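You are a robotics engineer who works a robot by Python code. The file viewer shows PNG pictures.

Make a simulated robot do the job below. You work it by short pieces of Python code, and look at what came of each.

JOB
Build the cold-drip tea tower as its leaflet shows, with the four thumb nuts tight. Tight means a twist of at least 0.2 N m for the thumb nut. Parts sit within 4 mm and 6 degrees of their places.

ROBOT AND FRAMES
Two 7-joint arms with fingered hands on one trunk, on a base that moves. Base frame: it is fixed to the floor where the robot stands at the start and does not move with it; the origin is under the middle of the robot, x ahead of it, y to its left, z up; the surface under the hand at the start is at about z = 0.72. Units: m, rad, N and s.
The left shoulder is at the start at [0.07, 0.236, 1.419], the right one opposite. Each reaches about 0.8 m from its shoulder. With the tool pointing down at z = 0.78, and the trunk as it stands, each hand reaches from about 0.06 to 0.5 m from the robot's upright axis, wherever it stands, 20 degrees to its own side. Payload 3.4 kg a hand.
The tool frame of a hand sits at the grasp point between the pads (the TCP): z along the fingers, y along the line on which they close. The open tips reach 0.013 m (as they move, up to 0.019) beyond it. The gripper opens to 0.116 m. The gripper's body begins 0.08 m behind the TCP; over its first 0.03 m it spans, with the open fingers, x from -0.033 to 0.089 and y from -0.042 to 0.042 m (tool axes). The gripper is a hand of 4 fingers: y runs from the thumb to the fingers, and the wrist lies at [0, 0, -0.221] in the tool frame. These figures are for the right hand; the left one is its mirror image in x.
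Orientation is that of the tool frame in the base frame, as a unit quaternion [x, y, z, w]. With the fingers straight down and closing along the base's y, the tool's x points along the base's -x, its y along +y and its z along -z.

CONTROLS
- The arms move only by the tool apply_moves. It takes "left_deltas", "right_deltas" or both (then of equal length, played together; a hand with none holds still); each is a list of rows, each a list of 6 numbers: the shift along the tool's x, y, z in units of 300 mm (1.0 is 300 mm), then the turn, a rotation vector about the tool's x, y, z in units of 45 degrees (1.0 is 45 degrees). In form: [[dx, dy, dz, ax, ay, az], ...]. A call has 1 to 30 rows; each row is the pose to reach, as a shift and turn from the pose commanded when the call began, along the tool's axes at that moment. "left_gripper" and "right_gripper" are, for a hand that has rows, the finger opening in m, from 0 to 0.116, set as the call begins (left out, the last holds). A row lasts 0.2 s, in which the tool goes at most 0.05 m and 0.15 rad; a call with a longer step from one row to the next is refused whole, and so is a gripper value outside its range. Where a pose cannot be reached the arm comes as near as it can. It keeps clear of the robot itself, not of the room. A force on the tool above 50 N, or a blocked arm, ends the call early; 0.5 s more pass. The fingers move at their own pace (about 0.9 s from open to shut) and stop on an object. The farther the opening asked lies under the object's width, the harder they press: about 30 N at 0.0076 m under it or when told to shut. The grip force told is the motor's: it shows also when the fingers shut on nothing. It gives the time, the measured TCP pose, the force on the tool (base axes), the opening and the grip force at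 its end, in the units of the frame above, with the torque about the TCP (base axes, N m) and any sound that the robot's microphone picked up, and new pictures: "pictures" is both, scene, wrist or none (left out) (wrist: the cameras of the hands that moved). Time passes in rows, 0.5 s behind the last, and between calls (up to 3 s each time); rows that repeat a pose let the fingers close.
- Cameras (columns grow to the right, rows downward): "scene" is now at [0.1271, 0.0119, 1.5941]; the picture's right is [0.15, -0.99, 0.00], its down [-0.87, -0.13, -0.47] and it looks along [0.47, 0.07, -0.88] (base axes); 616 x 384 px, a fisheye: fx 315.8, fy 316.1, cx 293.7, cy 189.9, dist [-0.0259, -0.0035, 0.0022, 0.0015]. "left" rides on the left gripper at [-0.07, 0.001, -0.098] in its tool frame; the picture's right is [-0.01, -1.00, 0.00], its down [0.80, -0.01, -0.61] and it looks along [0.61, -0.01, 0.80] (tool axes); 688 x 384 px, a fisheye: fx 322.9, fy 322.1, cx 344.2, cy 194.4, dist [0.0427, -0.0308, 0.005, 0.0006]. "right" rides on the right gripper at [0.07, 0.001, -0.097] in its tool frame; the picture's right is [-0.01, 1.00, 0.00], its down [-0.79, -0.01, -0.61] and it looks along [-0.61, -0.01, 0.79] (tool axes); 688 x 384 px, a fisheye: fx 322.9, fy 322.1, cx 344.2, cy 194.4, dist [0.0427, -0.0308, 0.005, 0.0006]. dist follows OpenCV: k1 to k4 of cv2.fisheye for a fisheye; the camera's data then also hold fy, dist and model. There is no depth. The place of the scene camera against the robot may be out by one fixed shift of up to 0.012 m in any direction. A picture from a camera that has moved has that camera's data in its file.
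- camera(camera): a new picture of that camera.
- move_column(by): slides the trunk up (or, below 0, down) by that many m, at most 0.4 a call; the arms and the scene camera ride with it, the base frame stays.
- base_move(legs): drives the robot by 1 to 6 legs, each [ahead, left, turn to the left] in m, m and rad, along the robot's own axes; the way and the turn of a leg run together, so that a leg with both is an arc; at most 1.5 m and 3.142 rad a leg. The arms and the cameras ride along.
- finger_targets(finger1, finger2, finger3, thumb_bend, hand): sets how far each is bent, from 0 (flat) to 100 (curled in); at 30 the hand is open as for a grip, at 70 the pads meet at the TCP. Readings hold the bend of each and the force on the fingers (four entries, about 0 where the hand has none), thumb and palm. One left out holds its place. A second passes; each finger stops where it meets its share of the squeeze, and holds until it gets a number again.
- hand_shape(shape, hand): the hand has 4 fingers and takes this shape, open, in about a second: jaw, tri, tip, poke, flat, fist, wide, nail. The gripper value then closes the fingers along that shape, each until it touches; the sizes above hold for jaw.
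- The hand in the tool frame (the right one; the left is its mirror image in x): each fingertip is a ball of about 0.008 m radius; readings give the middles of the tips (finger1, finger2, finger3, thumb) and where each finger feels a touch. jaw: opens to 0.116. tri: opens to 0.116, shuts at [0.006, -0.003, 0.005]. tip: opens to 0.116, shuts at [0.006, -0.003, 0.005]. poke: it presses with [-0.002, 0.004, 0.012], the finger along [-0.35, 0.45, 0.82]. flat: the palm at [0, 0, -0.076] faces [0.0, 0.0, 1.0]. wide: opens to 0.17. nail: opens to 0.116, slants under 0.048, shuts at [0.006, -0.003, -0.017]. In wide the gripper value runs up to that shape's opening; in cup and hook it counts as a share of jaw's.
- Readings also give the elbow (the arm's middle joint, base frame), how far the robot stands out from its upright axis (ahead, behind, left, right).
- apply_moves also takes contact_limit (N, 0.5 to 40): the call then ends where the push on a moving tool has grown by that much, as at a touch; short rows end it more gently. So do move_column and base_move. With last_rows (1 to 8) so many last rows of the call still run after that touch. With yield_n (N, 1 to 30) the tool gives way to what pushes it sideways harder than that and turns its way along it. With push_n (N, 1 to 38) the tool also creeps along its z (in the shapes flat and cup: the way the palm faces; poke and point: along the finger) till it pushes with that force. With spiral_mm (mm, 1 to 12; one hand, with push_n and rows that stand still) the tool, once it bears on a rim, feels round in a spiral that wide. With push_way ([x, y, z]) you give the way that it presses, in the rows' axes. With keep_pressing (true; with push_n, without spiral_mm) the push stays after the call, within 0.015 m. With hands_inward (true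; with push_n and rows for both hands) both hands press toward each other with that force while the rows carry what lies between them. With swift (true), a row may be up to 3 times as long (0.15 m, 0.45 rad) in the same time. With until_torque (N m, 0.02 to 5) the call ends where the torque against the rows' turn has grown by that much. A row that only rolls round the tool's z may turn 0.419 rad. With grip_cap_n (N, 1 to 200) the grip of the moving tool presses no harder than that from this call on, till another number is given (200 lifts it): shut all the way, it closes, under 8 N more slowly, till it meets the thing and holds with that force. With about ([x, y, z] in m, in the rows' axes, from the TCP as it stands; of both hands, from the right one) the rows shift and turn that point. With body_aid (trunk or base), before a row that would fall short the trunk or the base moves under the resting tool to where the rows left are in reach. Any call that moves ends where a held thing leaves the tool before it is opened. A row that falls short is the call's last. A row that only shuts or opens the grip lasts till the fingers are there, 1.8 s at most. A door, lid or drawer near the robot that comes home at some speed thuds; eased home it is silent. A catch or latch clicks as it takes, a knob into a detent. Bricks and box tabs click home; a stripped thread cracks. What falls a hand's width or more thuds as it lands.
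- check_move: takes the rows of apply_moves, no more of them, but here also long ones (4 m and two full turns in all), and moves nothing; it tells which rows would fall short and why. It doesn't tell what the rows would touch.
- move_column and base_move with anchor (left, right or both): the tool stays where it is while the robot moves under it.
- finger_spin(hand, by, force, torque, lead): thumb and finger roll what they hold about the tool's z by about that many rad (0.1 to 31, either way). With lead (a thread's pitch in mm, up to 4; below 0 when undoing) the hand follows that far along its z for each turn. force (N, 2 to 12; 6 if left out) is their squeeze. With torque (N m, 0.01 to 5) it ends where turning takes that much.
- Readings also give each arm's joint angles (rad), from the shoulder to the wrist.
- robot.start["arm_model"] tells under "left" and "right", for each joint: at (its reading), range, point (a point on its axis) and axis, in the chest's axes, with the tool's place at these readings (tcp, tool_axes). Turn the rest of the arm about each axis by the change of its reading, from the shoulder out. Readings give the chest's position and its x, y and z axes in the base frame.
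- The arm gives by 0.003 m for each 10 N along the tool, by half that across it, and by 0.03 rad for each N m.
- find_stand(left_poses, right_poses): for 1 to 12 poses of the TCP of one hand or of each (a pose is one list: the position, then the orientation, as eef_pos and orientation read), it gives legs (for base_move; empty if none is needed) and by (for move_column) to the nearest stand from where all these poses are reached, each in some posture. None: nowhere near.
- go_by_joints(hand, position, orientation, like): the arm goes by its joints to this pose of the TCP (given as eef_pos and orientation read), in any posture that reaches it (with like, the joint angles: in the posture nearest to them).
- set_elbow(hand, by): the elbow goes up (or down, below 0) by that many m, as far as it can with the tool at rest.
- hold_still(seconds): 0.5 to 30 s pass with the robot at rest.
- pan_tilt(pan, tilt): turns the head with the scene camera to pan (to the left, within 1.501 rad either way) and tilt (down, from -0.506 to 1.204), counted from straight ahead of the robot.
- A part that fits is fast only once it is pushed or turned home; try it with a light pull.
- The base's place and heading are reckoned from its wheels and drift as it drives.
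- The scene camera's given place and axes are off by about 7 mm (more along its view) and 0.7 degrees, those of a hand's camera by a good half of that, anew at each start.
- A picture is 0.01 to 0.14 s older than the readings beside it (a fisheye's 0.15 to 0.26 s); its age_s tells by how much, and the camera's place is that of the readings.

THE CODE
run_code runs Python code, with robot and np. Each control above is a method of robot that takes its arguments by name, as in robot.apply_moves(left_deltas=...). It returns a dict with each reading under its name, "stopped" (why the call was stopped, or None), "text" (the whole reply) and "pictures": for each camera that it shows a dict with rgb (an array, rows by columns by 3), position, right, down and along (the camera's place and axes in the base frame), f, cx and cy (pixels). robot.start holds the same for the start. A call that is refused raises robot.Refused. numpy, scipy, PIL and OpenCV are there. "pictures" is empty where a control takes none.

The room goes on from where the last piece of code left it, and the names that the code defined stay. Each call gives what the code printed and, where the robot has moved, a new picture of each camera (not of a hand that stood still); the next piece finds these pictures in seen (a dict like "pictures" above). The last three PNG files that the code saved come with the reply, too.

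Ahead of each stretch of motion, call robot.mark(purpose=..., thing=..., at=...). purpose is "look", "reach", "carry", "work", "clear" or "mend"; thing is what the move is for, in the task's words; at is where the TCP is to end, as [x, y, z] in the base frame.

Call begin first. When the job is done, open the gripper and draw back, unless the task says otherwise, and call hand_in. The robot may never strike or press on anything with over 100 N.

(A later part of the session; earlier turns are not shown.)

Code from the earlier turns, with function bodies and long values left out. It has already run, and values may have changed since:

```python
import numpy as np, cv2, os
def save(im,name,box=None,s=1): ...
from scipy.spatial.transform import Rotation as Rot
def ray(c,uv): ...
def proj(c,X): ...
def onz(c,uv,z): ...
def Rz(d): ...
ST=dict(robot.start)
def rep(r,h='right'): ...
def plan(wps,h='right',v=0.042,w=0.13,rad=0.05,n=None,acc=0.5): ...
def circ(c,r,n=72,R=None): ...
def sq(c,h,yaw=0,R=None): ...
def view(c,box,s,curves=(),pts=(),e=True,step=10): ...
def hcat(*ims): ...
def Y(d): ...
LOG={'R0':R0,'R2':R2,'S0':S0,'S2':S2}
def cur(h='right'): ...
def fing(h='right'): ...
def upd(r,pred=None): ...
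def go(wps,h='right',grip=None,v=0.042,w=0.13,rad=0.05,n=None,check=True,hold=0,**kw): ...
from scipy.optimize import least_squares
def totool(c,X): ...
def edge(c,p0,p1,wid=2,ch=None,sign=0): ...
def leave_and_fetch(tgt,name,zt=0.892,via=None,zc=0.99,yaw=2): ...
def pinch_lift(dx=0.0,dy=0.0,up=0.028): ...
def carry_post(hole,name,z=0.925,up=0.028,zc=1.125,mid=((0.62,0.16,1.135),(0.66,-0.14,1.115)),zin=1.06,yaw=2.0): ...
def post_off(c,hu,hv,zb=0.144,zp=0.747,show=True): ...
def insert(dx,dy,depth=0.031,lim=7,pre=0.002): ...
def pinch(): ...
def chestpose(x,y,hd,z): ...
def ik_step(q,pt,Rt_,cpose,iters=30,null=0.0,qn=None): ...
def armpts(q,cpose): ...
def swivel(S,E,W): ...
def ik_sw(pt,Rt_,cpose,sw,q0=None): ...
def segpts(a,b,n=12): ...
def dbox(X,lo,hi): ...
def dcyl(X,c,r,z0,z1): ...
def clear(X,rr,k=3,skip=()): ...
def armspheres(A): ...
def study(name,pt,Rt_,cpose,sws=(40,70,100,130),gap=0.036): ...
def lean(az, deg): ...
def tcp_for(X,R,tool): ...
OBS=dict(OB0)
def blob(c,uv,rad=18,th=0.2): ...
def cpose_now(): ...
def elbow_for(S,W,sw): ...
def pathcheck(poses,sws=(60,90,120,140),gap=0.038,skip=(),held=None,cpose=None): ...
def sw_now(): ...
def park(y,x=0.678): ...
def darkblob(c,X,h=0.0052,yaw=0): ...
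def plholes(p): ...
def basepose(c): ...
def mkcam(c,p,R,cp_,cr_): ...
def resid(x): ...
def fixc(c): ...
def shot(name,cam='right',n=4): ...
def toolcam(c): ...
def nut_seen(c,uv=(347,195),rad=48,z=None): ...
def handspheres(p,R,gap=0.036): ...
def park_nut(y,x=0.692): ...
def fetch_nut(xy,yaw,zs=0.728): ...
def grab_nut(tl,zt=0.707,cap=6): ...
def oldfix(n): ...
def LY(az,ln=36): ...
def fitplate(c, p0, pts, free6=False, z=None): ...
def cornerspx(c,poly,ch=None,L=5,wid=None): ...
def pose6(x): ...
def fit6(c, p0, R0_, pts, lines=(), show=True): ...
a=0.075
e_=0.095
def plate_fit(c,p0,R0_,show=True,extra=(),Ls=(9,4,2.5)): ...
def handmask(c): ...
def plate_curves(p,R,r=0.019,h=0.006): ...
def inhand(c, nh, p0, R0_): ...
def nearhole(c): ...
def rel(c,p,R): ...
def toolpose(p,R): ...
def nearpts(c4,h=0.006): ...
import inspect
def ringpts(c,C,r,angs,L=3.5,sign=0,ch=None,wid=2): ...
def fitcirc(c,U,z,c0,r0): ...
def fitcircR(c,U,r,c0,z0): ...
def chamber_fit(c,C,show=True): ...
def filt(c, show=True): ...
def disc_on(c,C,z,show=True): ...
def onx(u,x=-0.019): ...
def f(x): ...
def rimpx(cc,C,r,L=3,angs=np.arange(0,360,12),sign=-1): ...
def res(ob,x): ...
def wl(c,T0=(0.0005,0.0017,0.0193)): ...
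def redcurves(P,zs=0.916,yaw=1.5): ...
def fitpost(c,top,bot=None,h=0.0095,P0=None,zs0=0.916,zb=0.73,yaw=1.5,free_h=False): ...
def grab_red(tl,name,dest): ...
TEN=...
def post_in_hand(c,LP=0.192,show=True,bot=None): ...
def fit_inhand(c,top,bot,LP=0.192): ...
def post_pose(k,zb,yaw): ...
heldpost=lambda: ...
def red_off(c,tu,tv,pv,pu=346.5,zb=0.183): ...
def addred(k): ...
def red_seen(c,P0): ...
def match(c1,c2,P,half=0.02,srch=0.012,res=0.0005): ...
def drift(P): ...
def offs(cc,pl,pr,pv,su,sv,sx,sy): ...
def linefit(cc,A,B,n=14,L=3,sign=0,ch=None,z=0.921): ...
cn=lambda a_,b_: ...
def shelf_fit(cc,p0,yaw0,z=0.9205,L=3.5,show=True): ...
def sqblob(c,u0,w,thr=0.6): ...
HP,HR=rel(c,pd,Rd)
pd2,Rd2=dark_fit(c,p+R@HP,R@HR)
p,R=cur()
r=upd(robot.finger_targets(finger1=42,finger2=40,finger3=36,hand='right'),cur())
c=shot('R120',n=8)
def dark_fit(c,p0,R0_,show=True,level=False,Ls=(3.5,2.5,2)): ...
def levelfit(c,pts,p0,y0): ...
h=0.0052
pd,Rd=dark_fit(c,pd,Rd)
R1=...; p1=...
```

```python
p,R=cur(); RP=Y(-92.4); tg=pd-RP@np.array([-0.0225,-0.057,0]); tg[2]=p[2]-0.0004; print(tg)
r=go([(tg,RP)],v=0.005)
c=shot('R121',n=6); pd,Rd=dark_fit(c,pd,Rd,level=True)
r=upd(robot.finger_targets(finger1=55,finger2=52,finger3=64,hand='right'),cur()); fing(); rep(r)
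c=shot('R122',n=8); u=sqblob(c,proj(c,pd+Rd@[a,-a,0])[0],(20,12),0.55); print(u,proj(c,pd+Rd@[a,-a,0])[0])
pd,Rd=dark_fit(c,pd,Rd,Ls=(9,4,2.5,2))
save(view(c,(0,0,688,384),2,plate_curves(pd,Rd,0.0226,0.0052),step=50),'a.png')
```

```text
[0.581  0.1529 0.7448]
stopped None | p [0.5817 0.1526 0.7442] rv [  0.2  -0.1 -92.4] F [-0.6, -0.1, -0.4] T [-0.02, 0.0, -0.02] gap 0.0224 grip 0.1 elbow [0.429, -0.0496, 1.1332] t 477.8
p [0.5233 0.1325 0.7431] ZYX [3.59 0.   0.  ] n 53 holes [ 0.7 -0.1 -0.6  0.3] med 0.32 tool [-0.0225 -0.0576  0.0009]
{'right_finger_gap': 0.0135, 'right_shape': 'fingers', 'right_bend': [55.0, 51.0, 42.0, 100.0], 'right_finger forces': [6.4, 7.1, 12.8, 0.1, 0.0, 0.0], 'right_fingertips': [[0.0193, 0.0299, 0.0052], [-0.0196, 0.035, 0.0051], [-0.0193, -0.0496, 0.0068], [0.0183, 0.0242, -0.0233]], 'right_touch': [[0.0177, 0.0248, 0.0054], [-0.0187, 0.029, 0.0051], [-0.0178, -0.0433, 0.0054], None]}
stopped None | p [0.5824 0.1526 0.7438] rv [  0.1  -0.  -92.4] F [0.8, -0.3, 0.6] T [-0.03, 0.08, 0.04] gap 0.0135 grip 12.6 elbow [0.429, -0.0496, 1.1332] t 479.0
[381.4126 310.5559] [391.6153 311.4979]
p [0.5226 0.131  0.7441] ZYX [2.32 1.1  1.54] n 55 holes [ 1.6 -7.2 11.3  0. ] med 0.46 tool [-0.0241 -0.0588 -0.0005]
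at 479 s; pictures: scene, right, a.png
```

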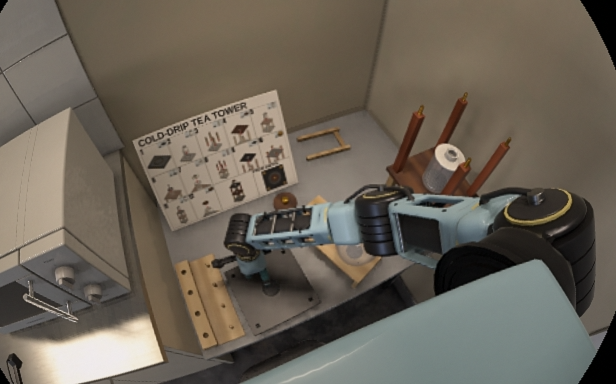

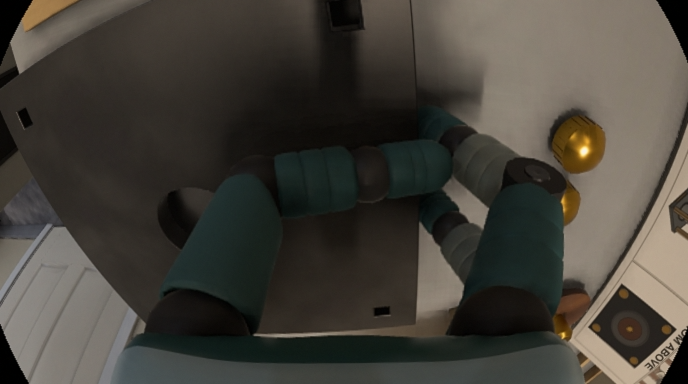

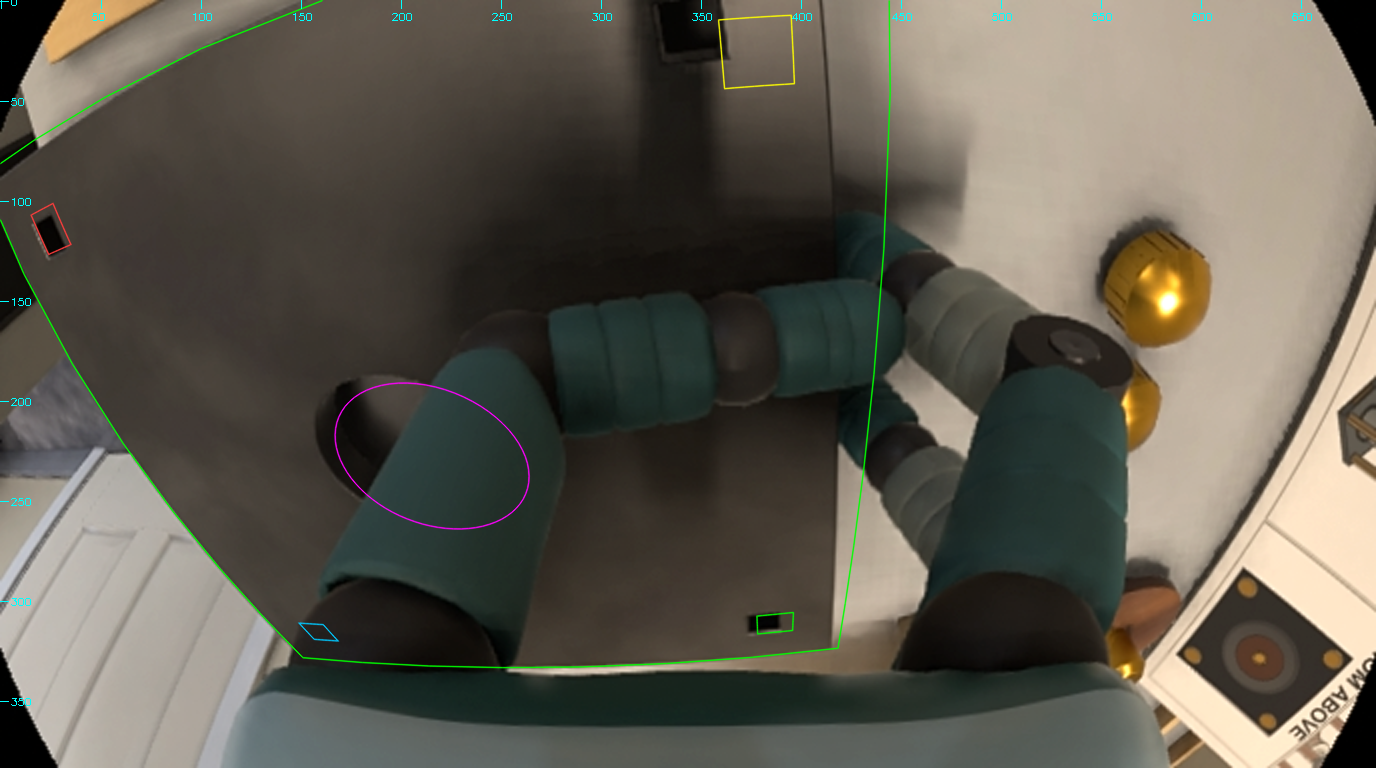

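```python
pd,Rd=levelfit(c,[((a,a,0),(344.5,13)),((-a,a,0),(24.5,118.5)),((a,-a,0),(381.4,311.2)),((e_,-e_,0),(415.5,324))],(0.517,0.132,0.7415),4.5)
pd,Rd=dark_fit(c,pd,Rd); HP,HR=rel(c,pd,Rd)
p,R=cur()
robot.mark(purpose='carry',thing='dark top plate',at=[0.605,-0.313,1.128])
r=go([(p+[0,0,0.012],R)],v=0.004,hold=2); fing(); print(ST['right_mean force'])
c=shot('R123',n=8); p,R=cur(); pd2,Rd2=dark_fit(c,p+R@HP,R@HR)
save(view(c,(0,0,688,384),2,plate_curves(pd2,Rd2,0.0226,0.0052),step=50),'a.png')
```

```text
[0.5163 0.1318 0.7427 4.6957] [-0.3  0.7 -0.6 -0.7  0.4 -0.4  0.5  0. ]
p [0.5162 0.1315 0.7422] ZYX [ 4.63 -0.02 -0.  ] n 49 holes [ 1.3 -0.4 -0.3 -1.5] med 0.14 tool [-0.0238 -0.0653  0.0014]
stopped None | p [0.5824 0.1529 0.7556] rv [  0.4  -0.2 -92.4] F [-0.4, -0.8, -2.6] T [0.05, -0.14, 0.03] gap 0.0135 grip 13.0 elbow [0.4301, -0.0629, 1.1359] t 480.8
{'right_finger_gap': 0.0135, 'right_shape': 'fingers', 'right_bend': [55.0, 52.0, 41.0, 100.0], 'right_finger forces': [6.1, 7.0, 13.1, 0.0, 0.1, 0.0], 'right_fingertips': [[0.0186, 0.0296, 0.0053], [-0.019, 0.0334, 0.0056], [-0.019, -0.0503, 0.0069], [0.0183, 0.0242, -0.0233]], 'right_touch': [[0.0176, 0.0229, 0.0051], [-0.0193, 0.0284, 0.0057], [-0.0175, -0.0442, 0.0043], None]}
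[-0.19, 0.24, -1.81]
p [0.5151 0.1315 0.7529] ZYX [ 3.88 -0.96  1.08] n 50 holes [ 1.  -1.5 -0.5 -0.4] med 0.24 tool [-0.0242 -0.0664  0.0022]
at 481 s; pictures: scene, right, a.png
```

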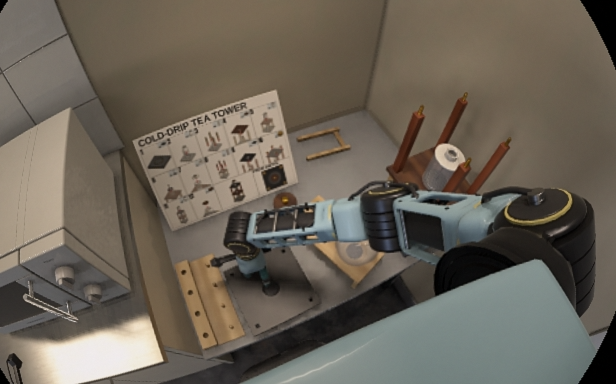

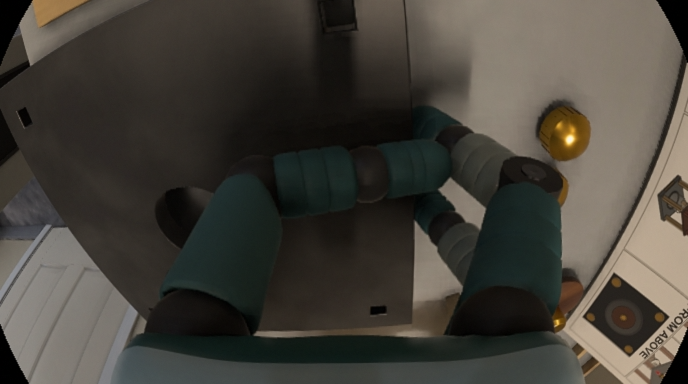

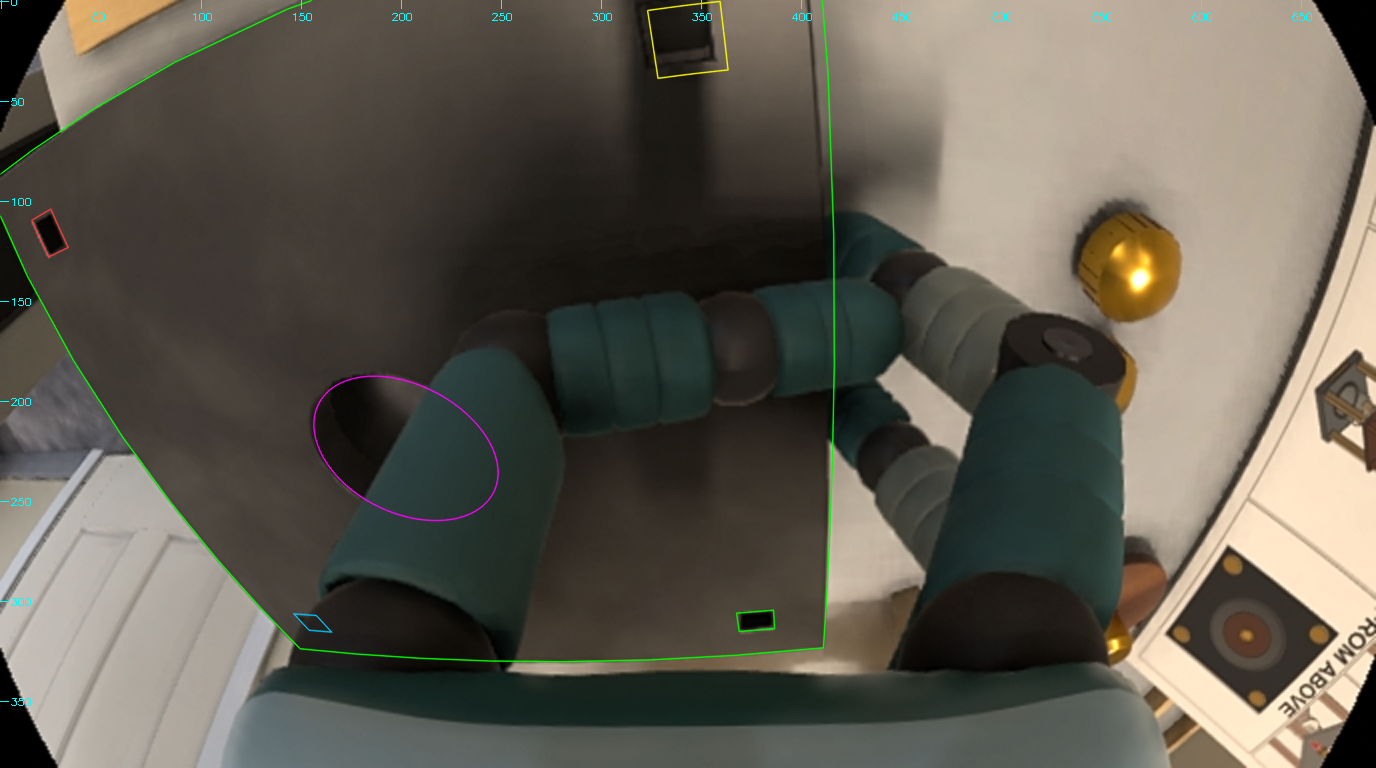

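```python
def dark_track(c,c0,p0,R0_):
    # start from the in-hand pose of picture c0, follow the three holes by template matching, then refine on edges
    hp,hr=rel(c0,p0,R0_); p=c['tcp']+c['Rt']@hp; R=c['Rt']@hr; pts=[]
    g0=c0['rgb'].astype(np.float32).mean(2); g=c['rgb'].astype(np.float32).mean(2)
    for k,w in (((-a,a),(11,14)),((a,-a),(12,8))):
        m=np.r_[k,0]; u=proj(c0,p0+R0_@m)[0]; pts.append((m,sqblob(c,u,(w[0]+9,w[1]+5),0.55)-sqblob(c0,u,(w[0]+9,w[1]+5),0.55)+u))
    lines=[]
    for t in (0.07,0.12,0.17,0.22,0.27,0.55,0.65,0.75,0.85,0.95):
        M=np.array([e_,e_-2*e_*t,0]); u=proj(c0,p0+R0_@M)[0]
        if not handmask(c)[int(u[1]),int(u[0])] and u[1]>4: lines.append(((e_,e_,0),(e_,-e_,0),edge(c,u-[14,0],u+[14,0],3,None,1)))
    def f(x):
        pp=p+x[:3]; RR=Rot.from_rotvec(x[3:]).as_matrix()@R; r=[]
        for m,u in pts: r+=list(proj(c,pp+RR@m)[0]-u)
        for A,B,u in lines:
            n=np.cross(pp+RR@np.array(A)-c['position'],pp+RR@np.array(B)-c['position']); r.append(322*(ray(c,u)[0]@n)/np.linalg.norm(n))
        return np.r_[r,x[:3]/0.003,x[3:]/0.03]
    s_=least_squares(f,np.zeros(6),x_scale=[0.001]*3+[0.01]*3,loss='soft_l1',f_scale=1)
    return dark_fit(c,p+s_.x[:3],Rot.from_rotvec(s_.x[3:]).as_matrix()@R)
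pd2,Rd2=dark_track(c,LOG['R122'],pd,Rd); HP,HR=rel(c,pd2,Rd2)
save(view(c,(0,0,688,384),2,plate_curves(pd2,Rd2,0.0226,0.0052),step=50),'a.png')
# stud centre from the shelf fits at this stand
STUDC=np.array([0.5411,-0.3379]); SY=1.8
for k,(sx,sy) in dict(FR=(1,-1),NR=(-1,-1),FL=(1,1),NL=(-1,1)).items(): TEN[k]=STUDC+Rz(SY)[:2,:2]@[sx*a,sy*a]; addred(k)
print(TEN); OBS.pop('dark',None)
G=np.array([[x_,y_,0] for x_ in np.linspace(-0.089,0.089,9) for y_ in np.linspace(-0.089,0.089,9)])+[0,0,-0.006]
heldplate=lambda:(HP+G@HR.T,np.full(len(G),0.008))
Rg=Rz(SY); yw=lambda y_:Rz(y_)
wps=[toolpose((pd2[0],pd2[1],0.80),Rz(3.5)),toolpose((0.535,0.12,0.98),Rz(3)),toolpose((0.54,-0.02,1.175),Rz(2.5)),toolpose((STUDC[0],STUDC[1]+0.02,1.18),Rg),toolpose((STUDC[0],STUDC[1],1.165),Rg)]
rad=[0.03,0.1,0.1,0.02]; ps=plan(wps,rad=rad,v=0.036); pathcheck(ps,sws=(60,100,140),gap=0.08,held=heldplate())
```

```text
p [0.5142 0.1319 0.7526] ZYX [ 4.57 -1.1   0.56] n 50 holes [ 1.4 -0.3 -0.5 -1.3] med 0.14 tool [-0.0239 -0.0673  0.0025]
{'FR': array([ 0.6184, -0.4105]), 'NR': array([ 0.4685, -0.4152]), 'FL': array([ 0.6137, -0.2606]), 'NL': array([ 0.4638, -0.2653])}
hand: redFL 0.045 redFR 0.067 redNL 0.092 wall 0.098
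held: redFR 0.013 redFL 0.013 redNL 0.013 redNR 0.013
 arm 60 redNL 0.057 wall 0.119 redFL 0.133
 arm 100 wall 0.119 redNL 0.155 redFL 0.169
 arm 140 wall 0.119 bulb 0.190 redFL 0.214
 d 0.352..0.523 24 rows every row is in reach
at 481 s; pictures: scene, a.png
```

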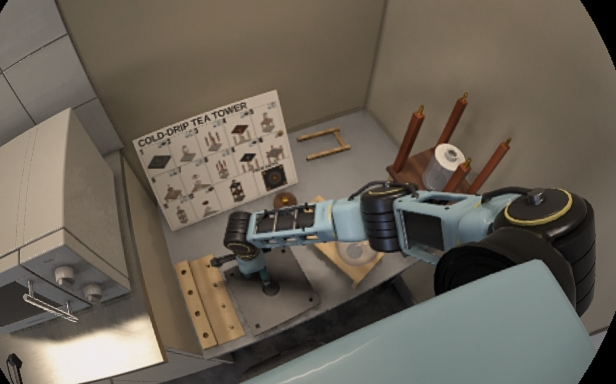

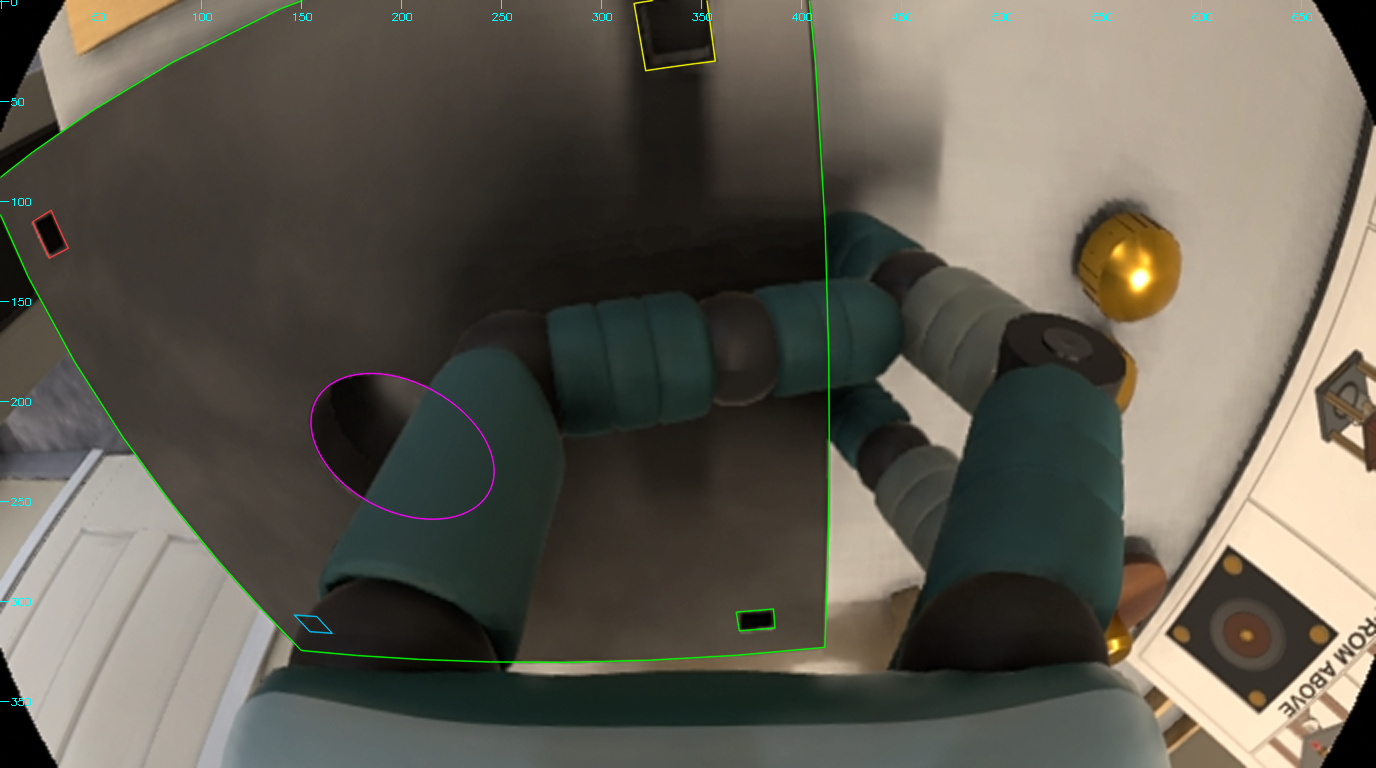

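```python
r=go([toolpose((pd2[0]+0.002,pd2[1],0.815),Rz(4))],v=0.016); fing()
c=shot('R124',n=8); pd3,Rd3=dark_track(c,LOG['R123'],pd2,Rd2)
print(Rot.from_matrix(rel(c,pd3,Rd3)[1]@HR.T).as_rotvec(degrees=True))
```

```text
stopped None | p [0.5853 0.1524 0.8162] rv [ -1.    0.  -92.9] F [0.2, -0.6, -2.3] T [0.05, -0.19, 0.02] gap 0.0135 grip 13.0 elbow [0.4415, -0.0923, 1.1506] t 482.5
{'right_finger_gap': 0.0135, 'right_shape': 'fingers', 'right_bend': [55.0, 52.0, 41.0, 100.0], 'right_finger forces': [6.0, 7.1, 13.1, 0.1, 0.0, 0.0], 'right_fingertips': [[0.0186, 0.0296, 0.0053], [-0.019, 0.0334, 0.0056], [-0.019, -0.0503, 0.0069], [0.0183, 0.0242, -0.0233]], 'right_touch': [[0.0182, 0.0233, 0.0047], [-0.0193, 0.0277, 0.0047], [-0.018, -0.0453, 0.0041], None]}
p [0.5168 0.1319 0.8144] ZYX [ 4.11 -0.2   0.04] n 50 holes [ 1.2 -0.4 -0.8 -1.4] med 0.10 tool [-0.0239 -0.0674  0.0027]
[-0.1327  0.0687 -0.0735]
at 483 s; pictures: scene, right
```

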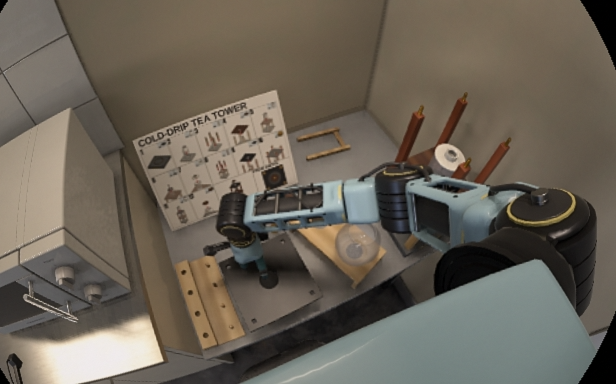

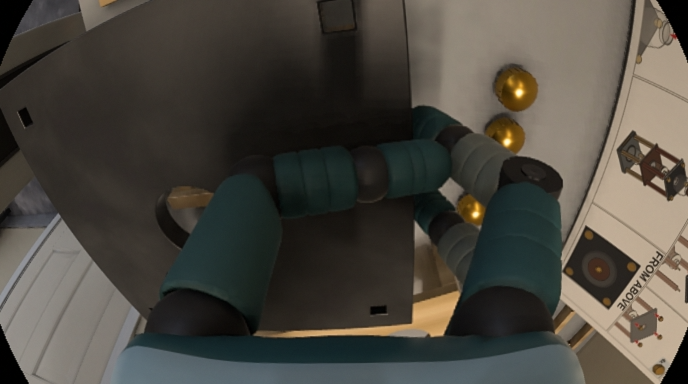

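```python
HP,HR=rel(c,pd3,Rd3); sw_now()
wps=[toolpose((0.535,0.12,1.0),Rz(3.3)),toolpose((0.542,0.0,1.185),Rz(2.6)),toolpose((STUDC[0],STUDC[1]+0.01,1.187),Rg),toolpose((STUDC[0],STUDC[1],1.164),Rg)]
rad=[0.1,0.1,0.02]; ps=plan(wps,rad=rad,v=0.034); pathcheck(ps,sws=(60,100),gap=0.08,held=heldplate())
r=go(wps,rad=rad,v=0.034); fing(); sw_now()
c=shot('R125',n=8); pd4,Rd4=dark_track(c,LOG['R124'],pd3,Rd3)
def holeview(c,p,R):
    Hh=p+R@[a,a,0]; cv=[sq(Hh,0.0052,R=R),sq(Hh-0.012*R[:,2],0.0052,R=R),circ(np.r_[TEN['FL'],1.139],0.003)]
    print('FL hole',Hh); return hcat(view(c,(305,0,375,50),9,cv),view(c,(305,0,375,50),9))
save(holeview(c,pd4,Rd4),'a.png'); save(view(c,(0,0,688,384),2,plate_curves(pd4,Rd4,0.0226,0.0052),step=50),'b.png')
```

```text
swivel 62 d 0.495 arm redNL 0.115 bulb 0.168 redFL 0.175 [0.703, 0.33, -1.388, 1.297, 0.805, -1.262, 1.166]
hand: redFL 0.049 redFR 0.067 redNL 0.095 wall 0.098
held: redFL 0.012 redFR 0.012 redNL 0.012 redNR 0.012
 arm 60 redNL 0.069 wall 0.119 redFL 0.132
 arm 100 wall 0.119 redNL 0.157 redFL 0.170
 d 0.356..0.488 24 rows every row is in reach
stopped None | p [ 0.6095 -0.3213  1.1658] rv [ -1.2   0.3 -95.1] F [0.1, 0.2, -2.4] T [0.05, -0.15, 0.02] gap 0.0132 grip 12.6 elbow [0.3044, -0.3169, 1.3631] t 488.6
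{'right_finger_gap': 0.0132, 'right_shape': 'fingers', 'right_bend': [56.0, 52.0, 41.0, 100.0], 'right_finger forces': [5.6, 7.1, 12.7, 0.0, 0.0, 0.0], 'right_fingertips': [[0.0186, 0.0296, 0.0053], [-0.019, 0.0334, 0.0056], [-0.019, -0.0503, 0.0069], [0.0183, 0.0246, -0.0223]], 'right_touch': [[0.0183, 0.0231, 0.0051], [-0.0189, 0.0273, 0.0068], [-0.0181, -0.045, 0.0041], None]}
swivel 88 d 0.445 arm wall 0.113 redNL 0.193 redNR 0.205 [1.065, 1.613, -0.983, 1.595, 1.587, -1.669, 0.173]
p [ 0.5402 -0.3393  1.1596] ZYX [ 2.28 -3.5   0.42] n 52 holes [ 19.4 -16.   -2.2  -0.4] med 0.26 tool [-0.0241 -0.0673  0.0075]
FL hole [ 0.612  -0.2614  1.1647]
at 489 s; pictures: scene, right, a.png, b.png
```

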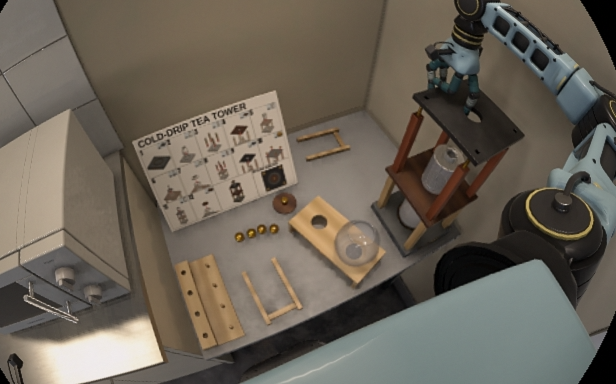

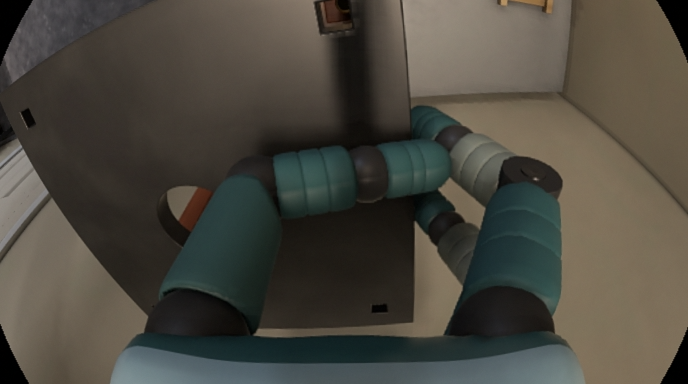

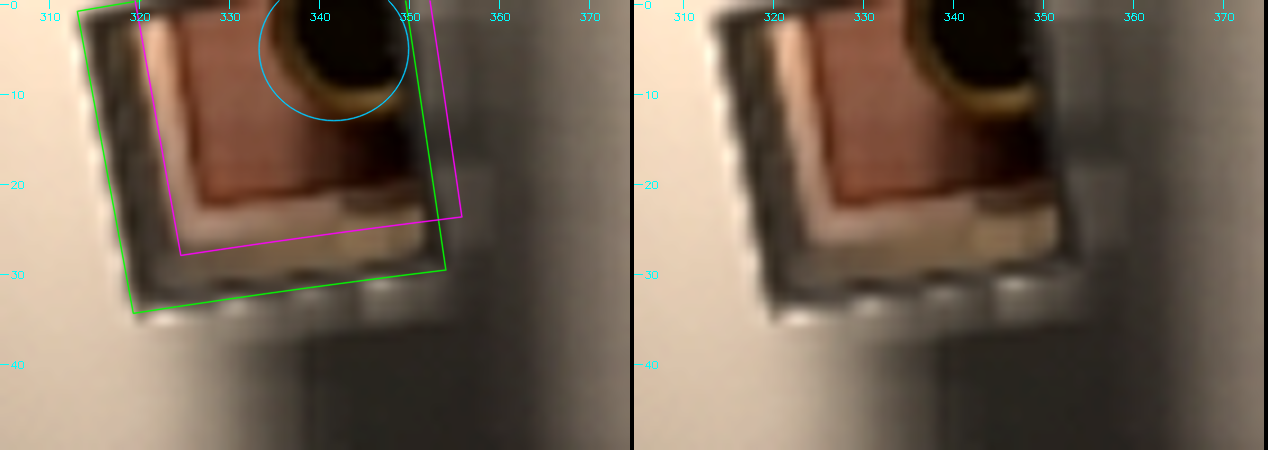

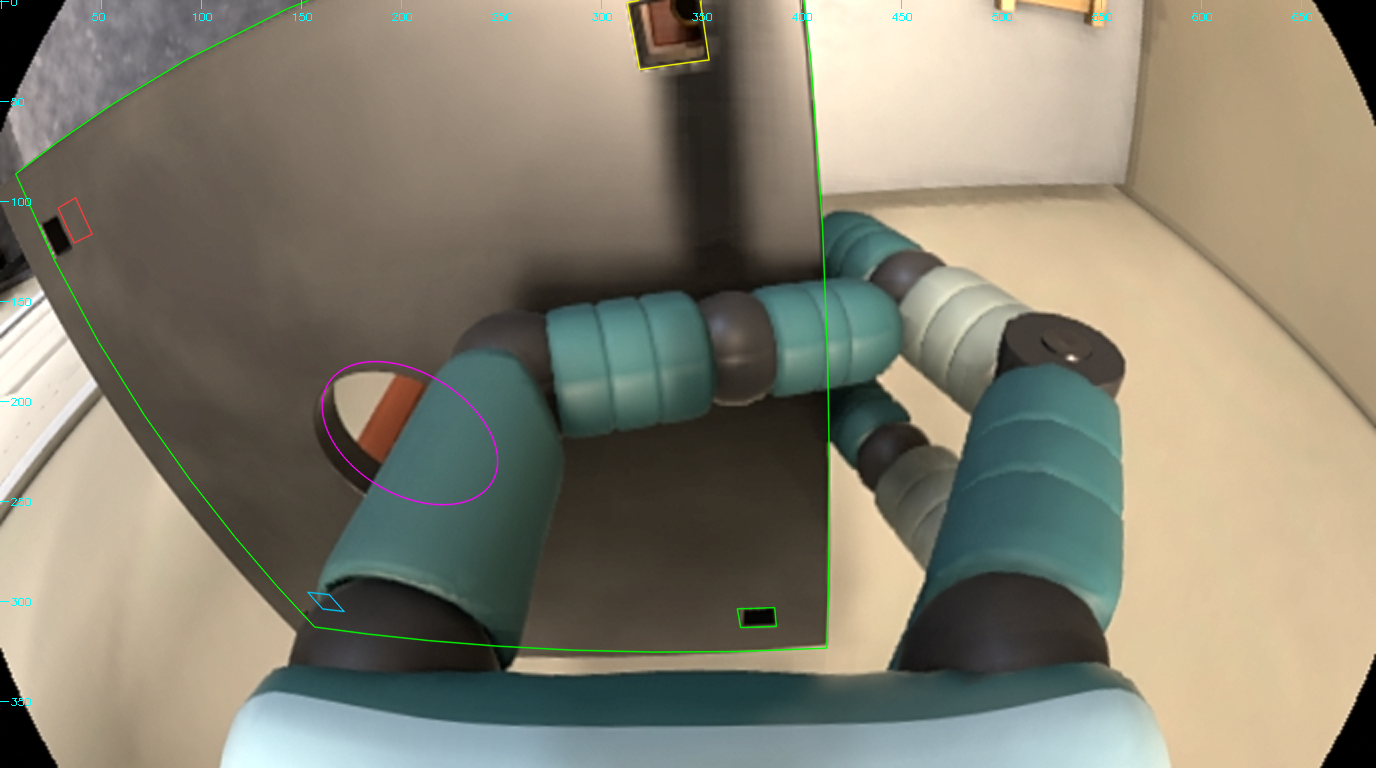

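```python
p,R=cur()
print(sqblob(c,(27.5,118.5),(9,13),0.55),sqblob(c,(379.5,309),(13,8),0.55))
src=inspect.getsource(dark_fit).replace("((-a,a),(15,17),(-0.9,0.5))","((-a,a),(9,13),(-0.9,0.5))"); exec(src)
pp,RR=p+R@HP,R@HR
def f(x):
    P=pp+x[:3]; Q=Rot.from_rotvec(x[3:]).as_matrix()@RR
    return np.r_[np.concatenate([proj(c,P+Q@np.array(m))[0]-u for m,u in [((-a,a,0),(27,119)),((a,-a,0),(379.5,309.3)),((a-h,a-h,0),(319.5,34)),((a+h,a-h,0),(354,29.5)),((a-h,a+h,0),(313.3,1)),((e_,-e_,0),(413,321.5))]]),x[3:]/0.02]
s=least_squares(f,np.zeros(6),x_scale=[0.001]*3+[0.01]*3); print(s.fun.round(1))
pd4,Rd4=dark_fit(c,pp+s.x[:3],Rot.from_rotvec(s.x[3:]).as_matrix()@RR,Ls=(2.5,2))
save(holeview(c,pd4,Rd4),'a.png'); save(view(c,(0,0,688,384),2,plate_curves(pd4,Rd4,0.0226,0.0052),step=50),'b.png')
print('stud',[onz(c,[(344.5,2.5)],z)[0] for z in (1.137,1.140)],'post corner',onz(c,[(326.8,22.5)],1.1145)[0]+Rz(1.5)@[0.0095,0.0095,0])
cs=shot('S125','scene',n=8); save(view(cs,(390,70,540,200),7),'c.png')
```

```text
[ 28.0274 117.5021] [379.2279 307.9619]
[-0.2 -0.1 -0.5 -0.7  0.1  0.4 -0.  -0.3  0.   0.1  0.6  0.6 -0.2 -0.1  0.5]
p [ 0.5402 -0.3397  1.163 ] ZYX [ 2.43 -0.67  0.44] n 50 holes [ 1.4 -0.5 -1.  -1.2] med 0.12 tool [-0.0245 -0.0673  0.0041]
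FL hole [ 0.612  -0.2615  1.1644]
stud [array([ 0.6148, -0.2599,  1.137 ]), array([ 0.6149, -0.2597,  1.14  ])] post corner [ 0.6148 -0.2598  1.1145]
at 489 s; pictures: a.png, b.png, c.png
```

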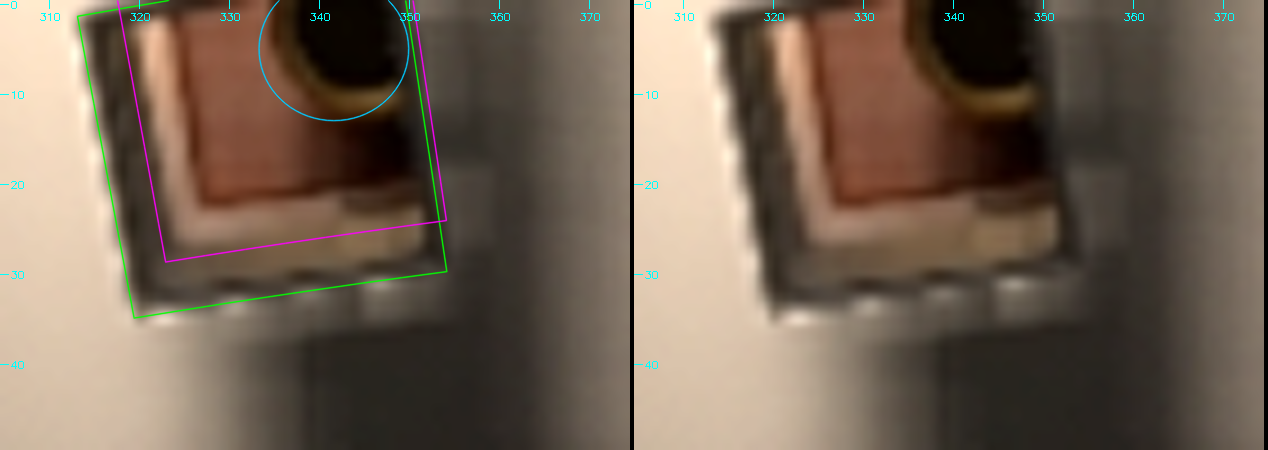

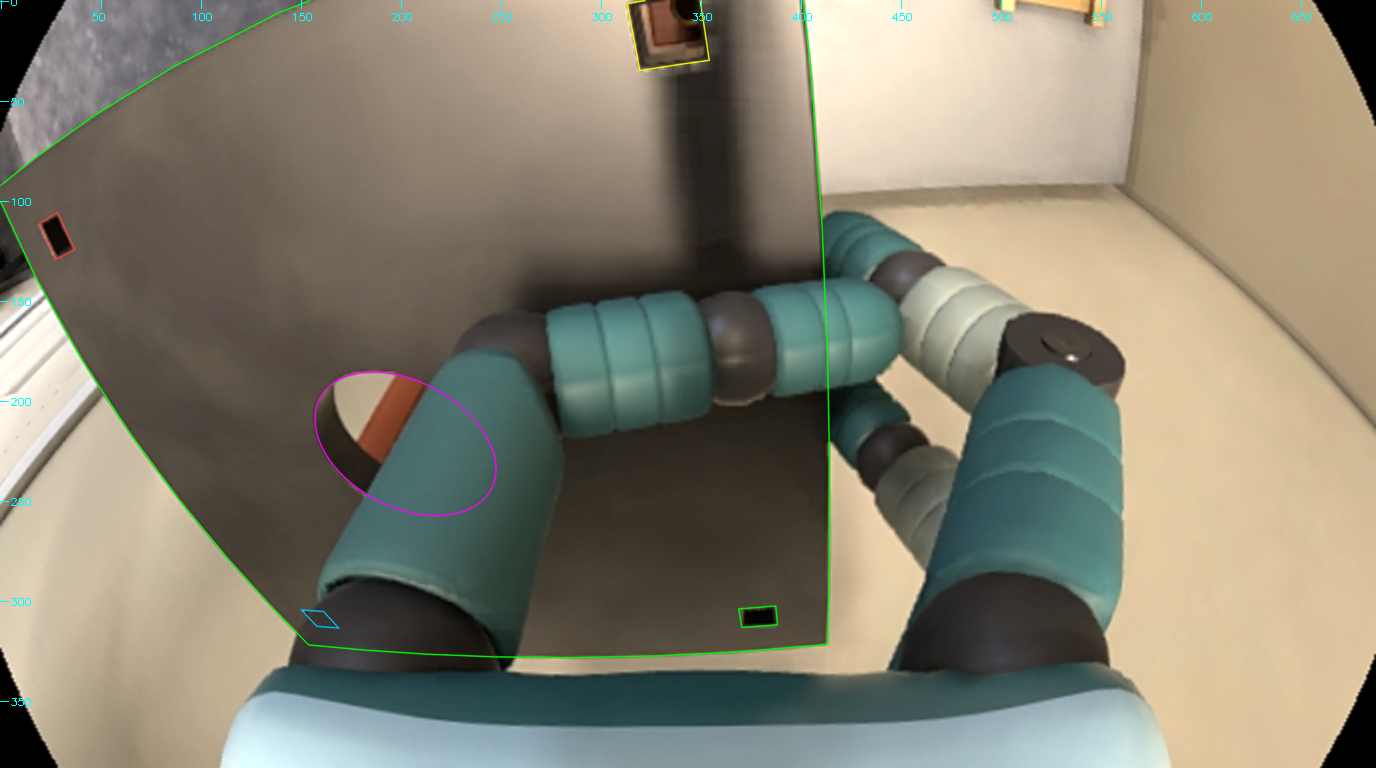

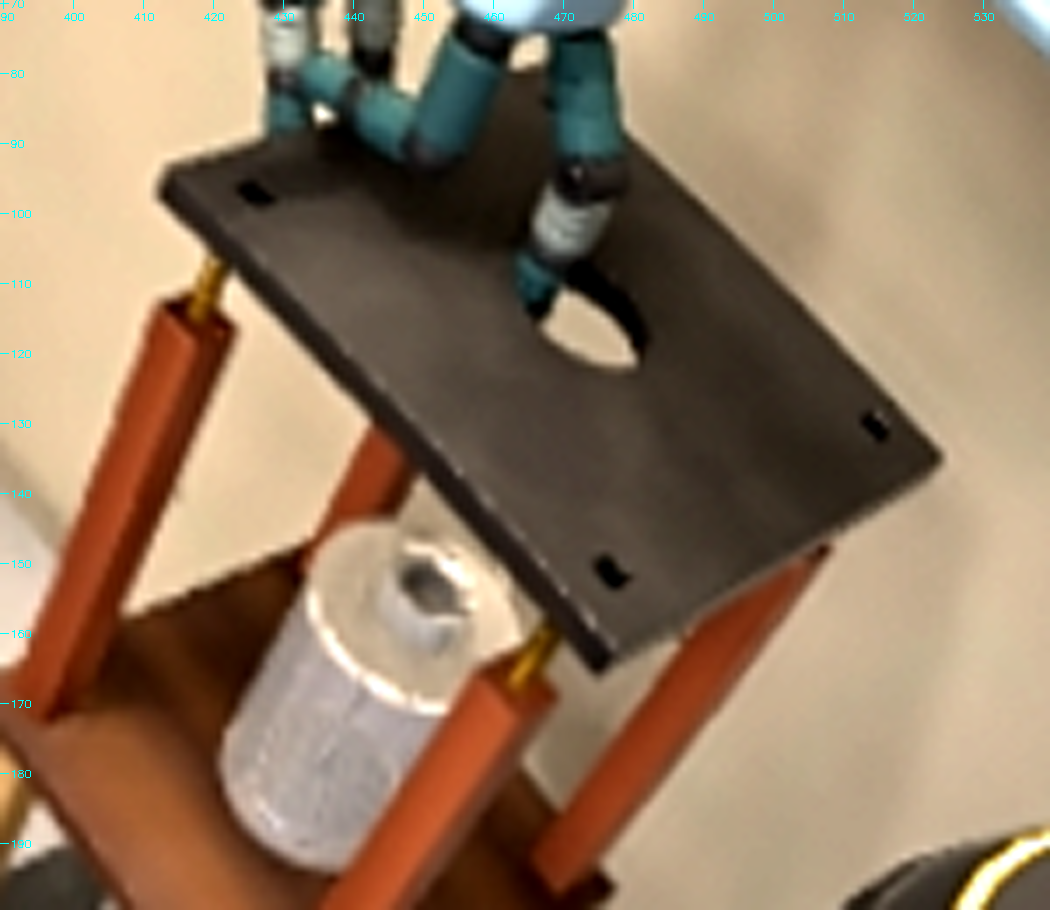

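```python
HP,HR=rel(c,pd4,Rd4); STUDC=np.array([0.5418,-0.3378])
r=go([toolpose((STUDC[0],STUDC[1],1.155),Rg)],v=0.004,w=0.01,contact_limit=3)
c=shot('R126',n=8); p,R=cur(); pd5,Rd5=dark_fit(c,p+R@HP,R@HR,Ls=(3,2.5,2))
save(holeview(c,pd5,Rd5),'a.png')
cs=shot('S126','scene',n=10); save(view(cs,(400,80,530,190),8),'c.png')
```

```text
stopped None | p [ 0.6115 -0.3201  1.1572] rv [ -2.    0.4 -95.7] F [-1.1, 0.0, -1.2] T [0.04, -0.16, -0.01] gap 0.0132 grip 13.2 elbow [0.3139, -0.3185, 1.3608] t 489.9
p [ 0.5421 -0.3378  1.1552] ZYX [ 1.87 -0.11 -0.01] n 49 holes [ 1.4 -0.6 -1.  -1.2] med 0.13 tool [-0.0245 -0.0673  0.0041]
FL hole [ 0.6146 -0.2604  1.1554]
at 490 s; pictures: scene, right, a.png, c.png
```

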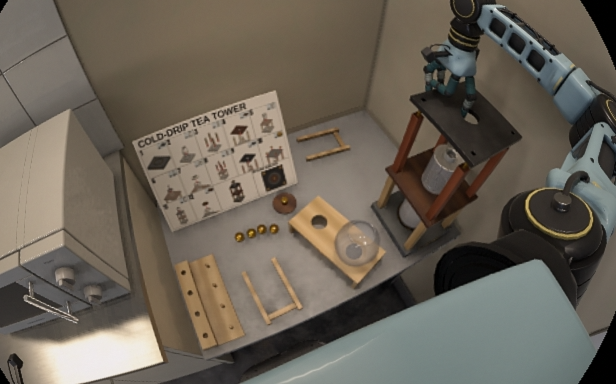

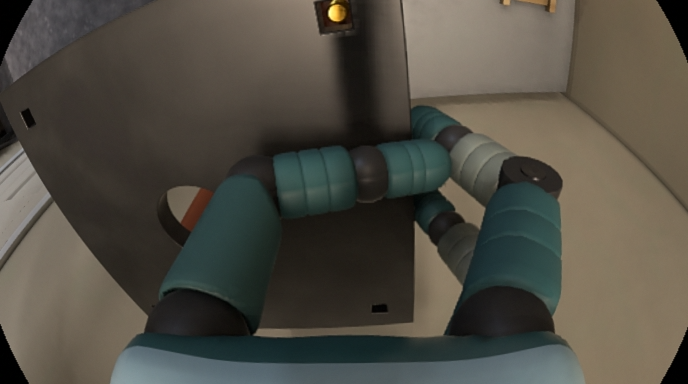

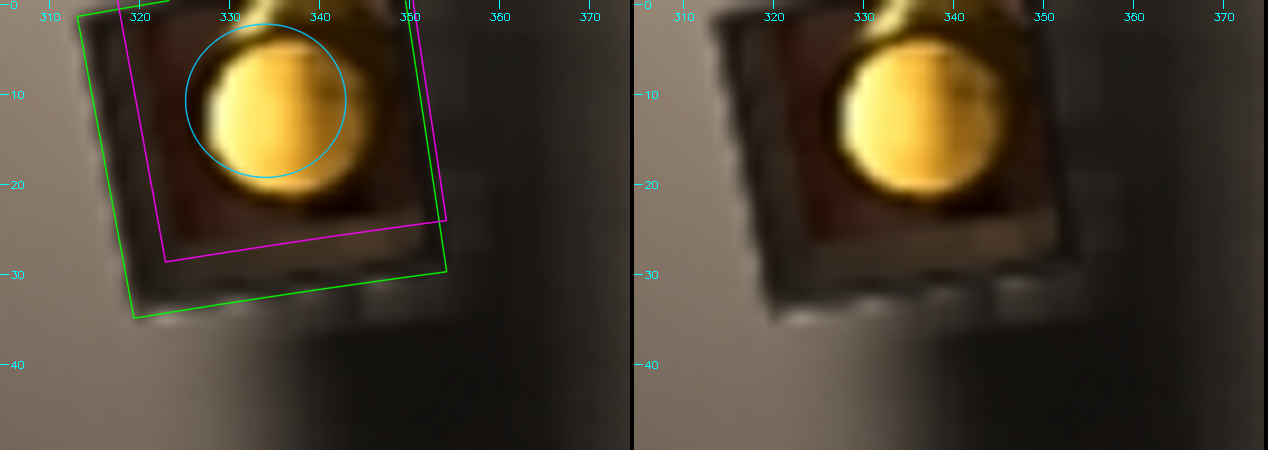

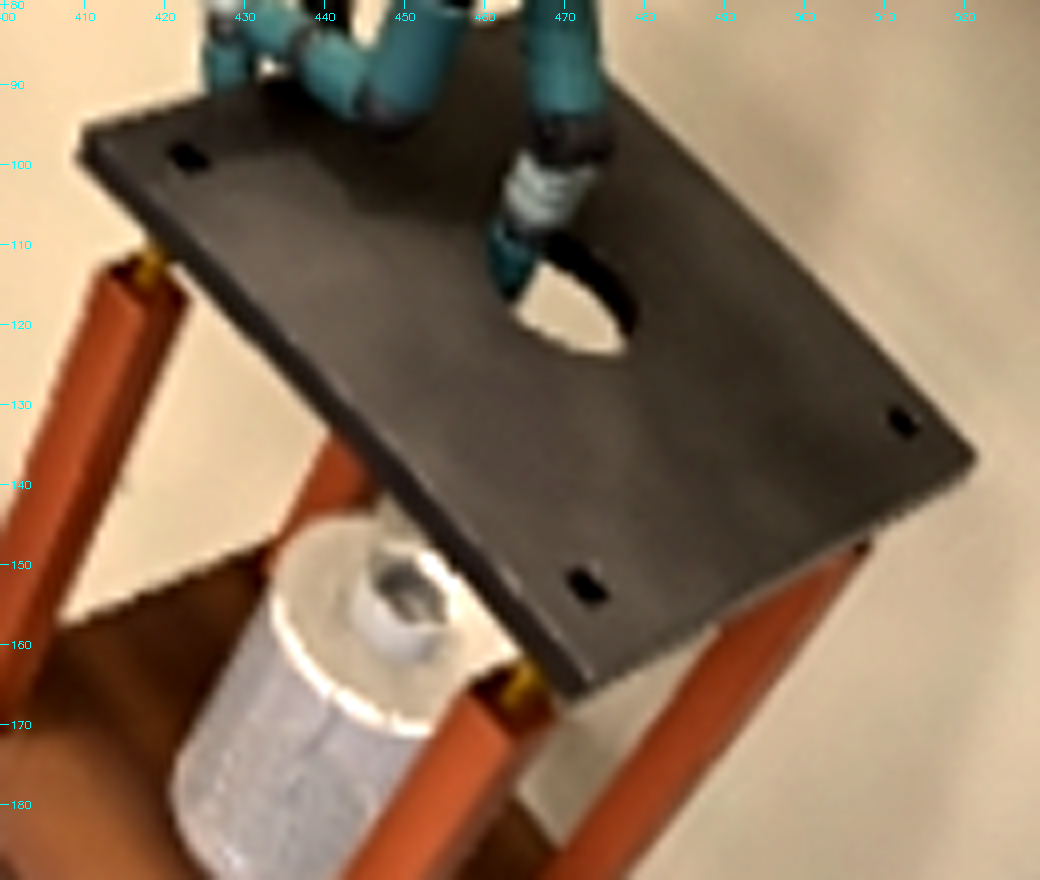

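```python
Hs=[sqblob(cs,u,(5,4),0.5) for u in ((423,99),(473,152.7),(512.3,132.3))]; print(Hs)
XH=onz(cs,Hs,1.155); XS=onz(LOG['S125'],[(417.8,114.6),(463.7,167.3)],1.1145)
print(XH,XS); print('holes dir',np.degrees(np.arctan2(*(XH[0]-XH[1])[1::-1])),np.linalg.norm(XH[0]-XH[1]),'studs dir',np.degrees(np.arctan2(*(XS[0]-XS[1])[1::-1])),np.linalg.norm(XS[0]-XS[1]))
off_=(XH[0]-(pd5+Rd5@[a,a,0])); 
cv=[sq(np.r_[XS[0][:2],1.1145],0.0095,1.5),sq(np.r_[XS[1][:2],1.1145],0.0095,1.5)]
save(hcat(view(LOG['S125'],(405,100,435,130),14,cv),view(LOG['S125'],(450,152,480,182),14,cv)),'a.png')
print(onz(c,[(336.2,12.5)],1.139))
```

```text
[array([423.1058,  99.2288]), array([472.8552, 153.0049]), array([512.3246, 132.4686])]
[[ 0.6143 -0.2607  1.155 ]
 [ 0.4653 -0.2673  1.155 ]
 [ 0.4709 -0.4148  1.155 ]] [[ 0.6116 -0.2589  1.1145]
 [ 0.4639 -0.2648  1.1145]]
holes dir 2.5524508890939437 0.14911099971132757 studs dir 2.2782498845000863 0.14780430024359928
[[ 0.6144 -0.2613  1.139 ]]
at 490 s; pictures: a.png
```

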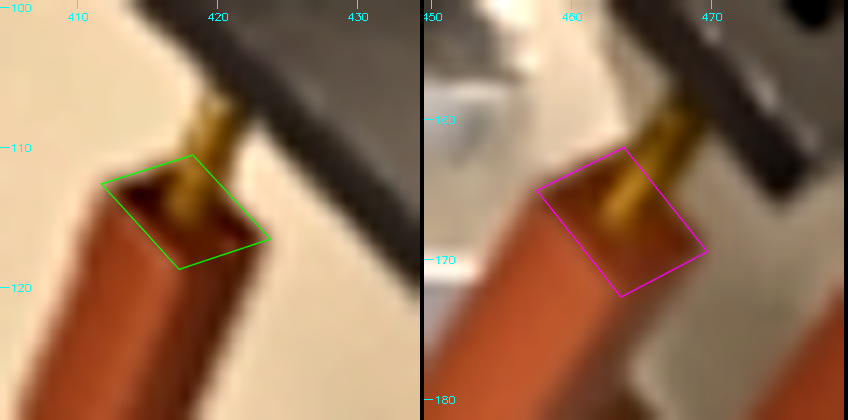

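```python
HP,HR=rel(c,pd5,Rd5); Rn=Rz(1.68)
Hn=np.array([0.6144-0.0002,-0.2613-0.0004,0]); Cn=Hn-Rn@[a,a,0]; print(Cn)
r=go([toolpose((Cn[0],Cn[1],1.1535),Rn),toolpose((Cn[0],Cn[1],1.122),Rn)],v=0.0025,w=0.01,rad=0.001,contact_limit=2.5); fing()
c=shot('R127',n=8); p,R=cur(); pd6,Rd6=dark_fit(c,p+R@HP,R@HR,Ls=(3,2.5,2))
save(view(c,(0,0,688,384),2,plate_curves(pd6,Rd6,0.0226,0.0052),step=50),'a.png')
cs=shot('S127','scene',n=10); save(view(cs,(395,80,530,195),8),'c.png')
```

```text
[ 0.5414 -0.3389  0.    ]
stopped stopped in row 16 (right hand): the force on the tool changed by as much as was asked; the commanded pose now lies on the row's line, as far along as the tool got | p [ 0.6105 -0.3216  1.1269] rv [ -2.4   0.5 -96.1] F [0.7, 0.9, -0.7] T [0.02, -0.16, -0.02] gap 0.0131 grip 13.2 elbow [0.3105, -0.3165, 1.3603] t 493.5
{'right_finger_gap': 0.0131, 'right_shape': 'fingers', 'right_bend': [56.0, 52.0, 41.0, 100.0], 'right_finger forces': [5.9, 7.2, 13.2, 0.1, 0.1, 0.1], 'right_fingertips': [[0.0186, 0.0296, 0.0053], [-0.019, 0.0334, 0.0056], [-0.019, -0.0503, 0.0069], [0.0183, 0.0246, -0.0223]], 'right_touch': [[0.0185, 0.0237, 0.0044], [-0.0197, 0.0284, 0.006], [-0.0173, -0.0452, 0.0027], None]}
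p [ 0.5407 -0.3388  1.1251] ZYX [1.4  0.08 0.01] n 50 holes [  9.1  13.1 -12.5   0.4] med 0.09 tool [-0.0245 -0.0674  0.0044]
at 494 s; pictures: scene, right, a.png, c.png
```

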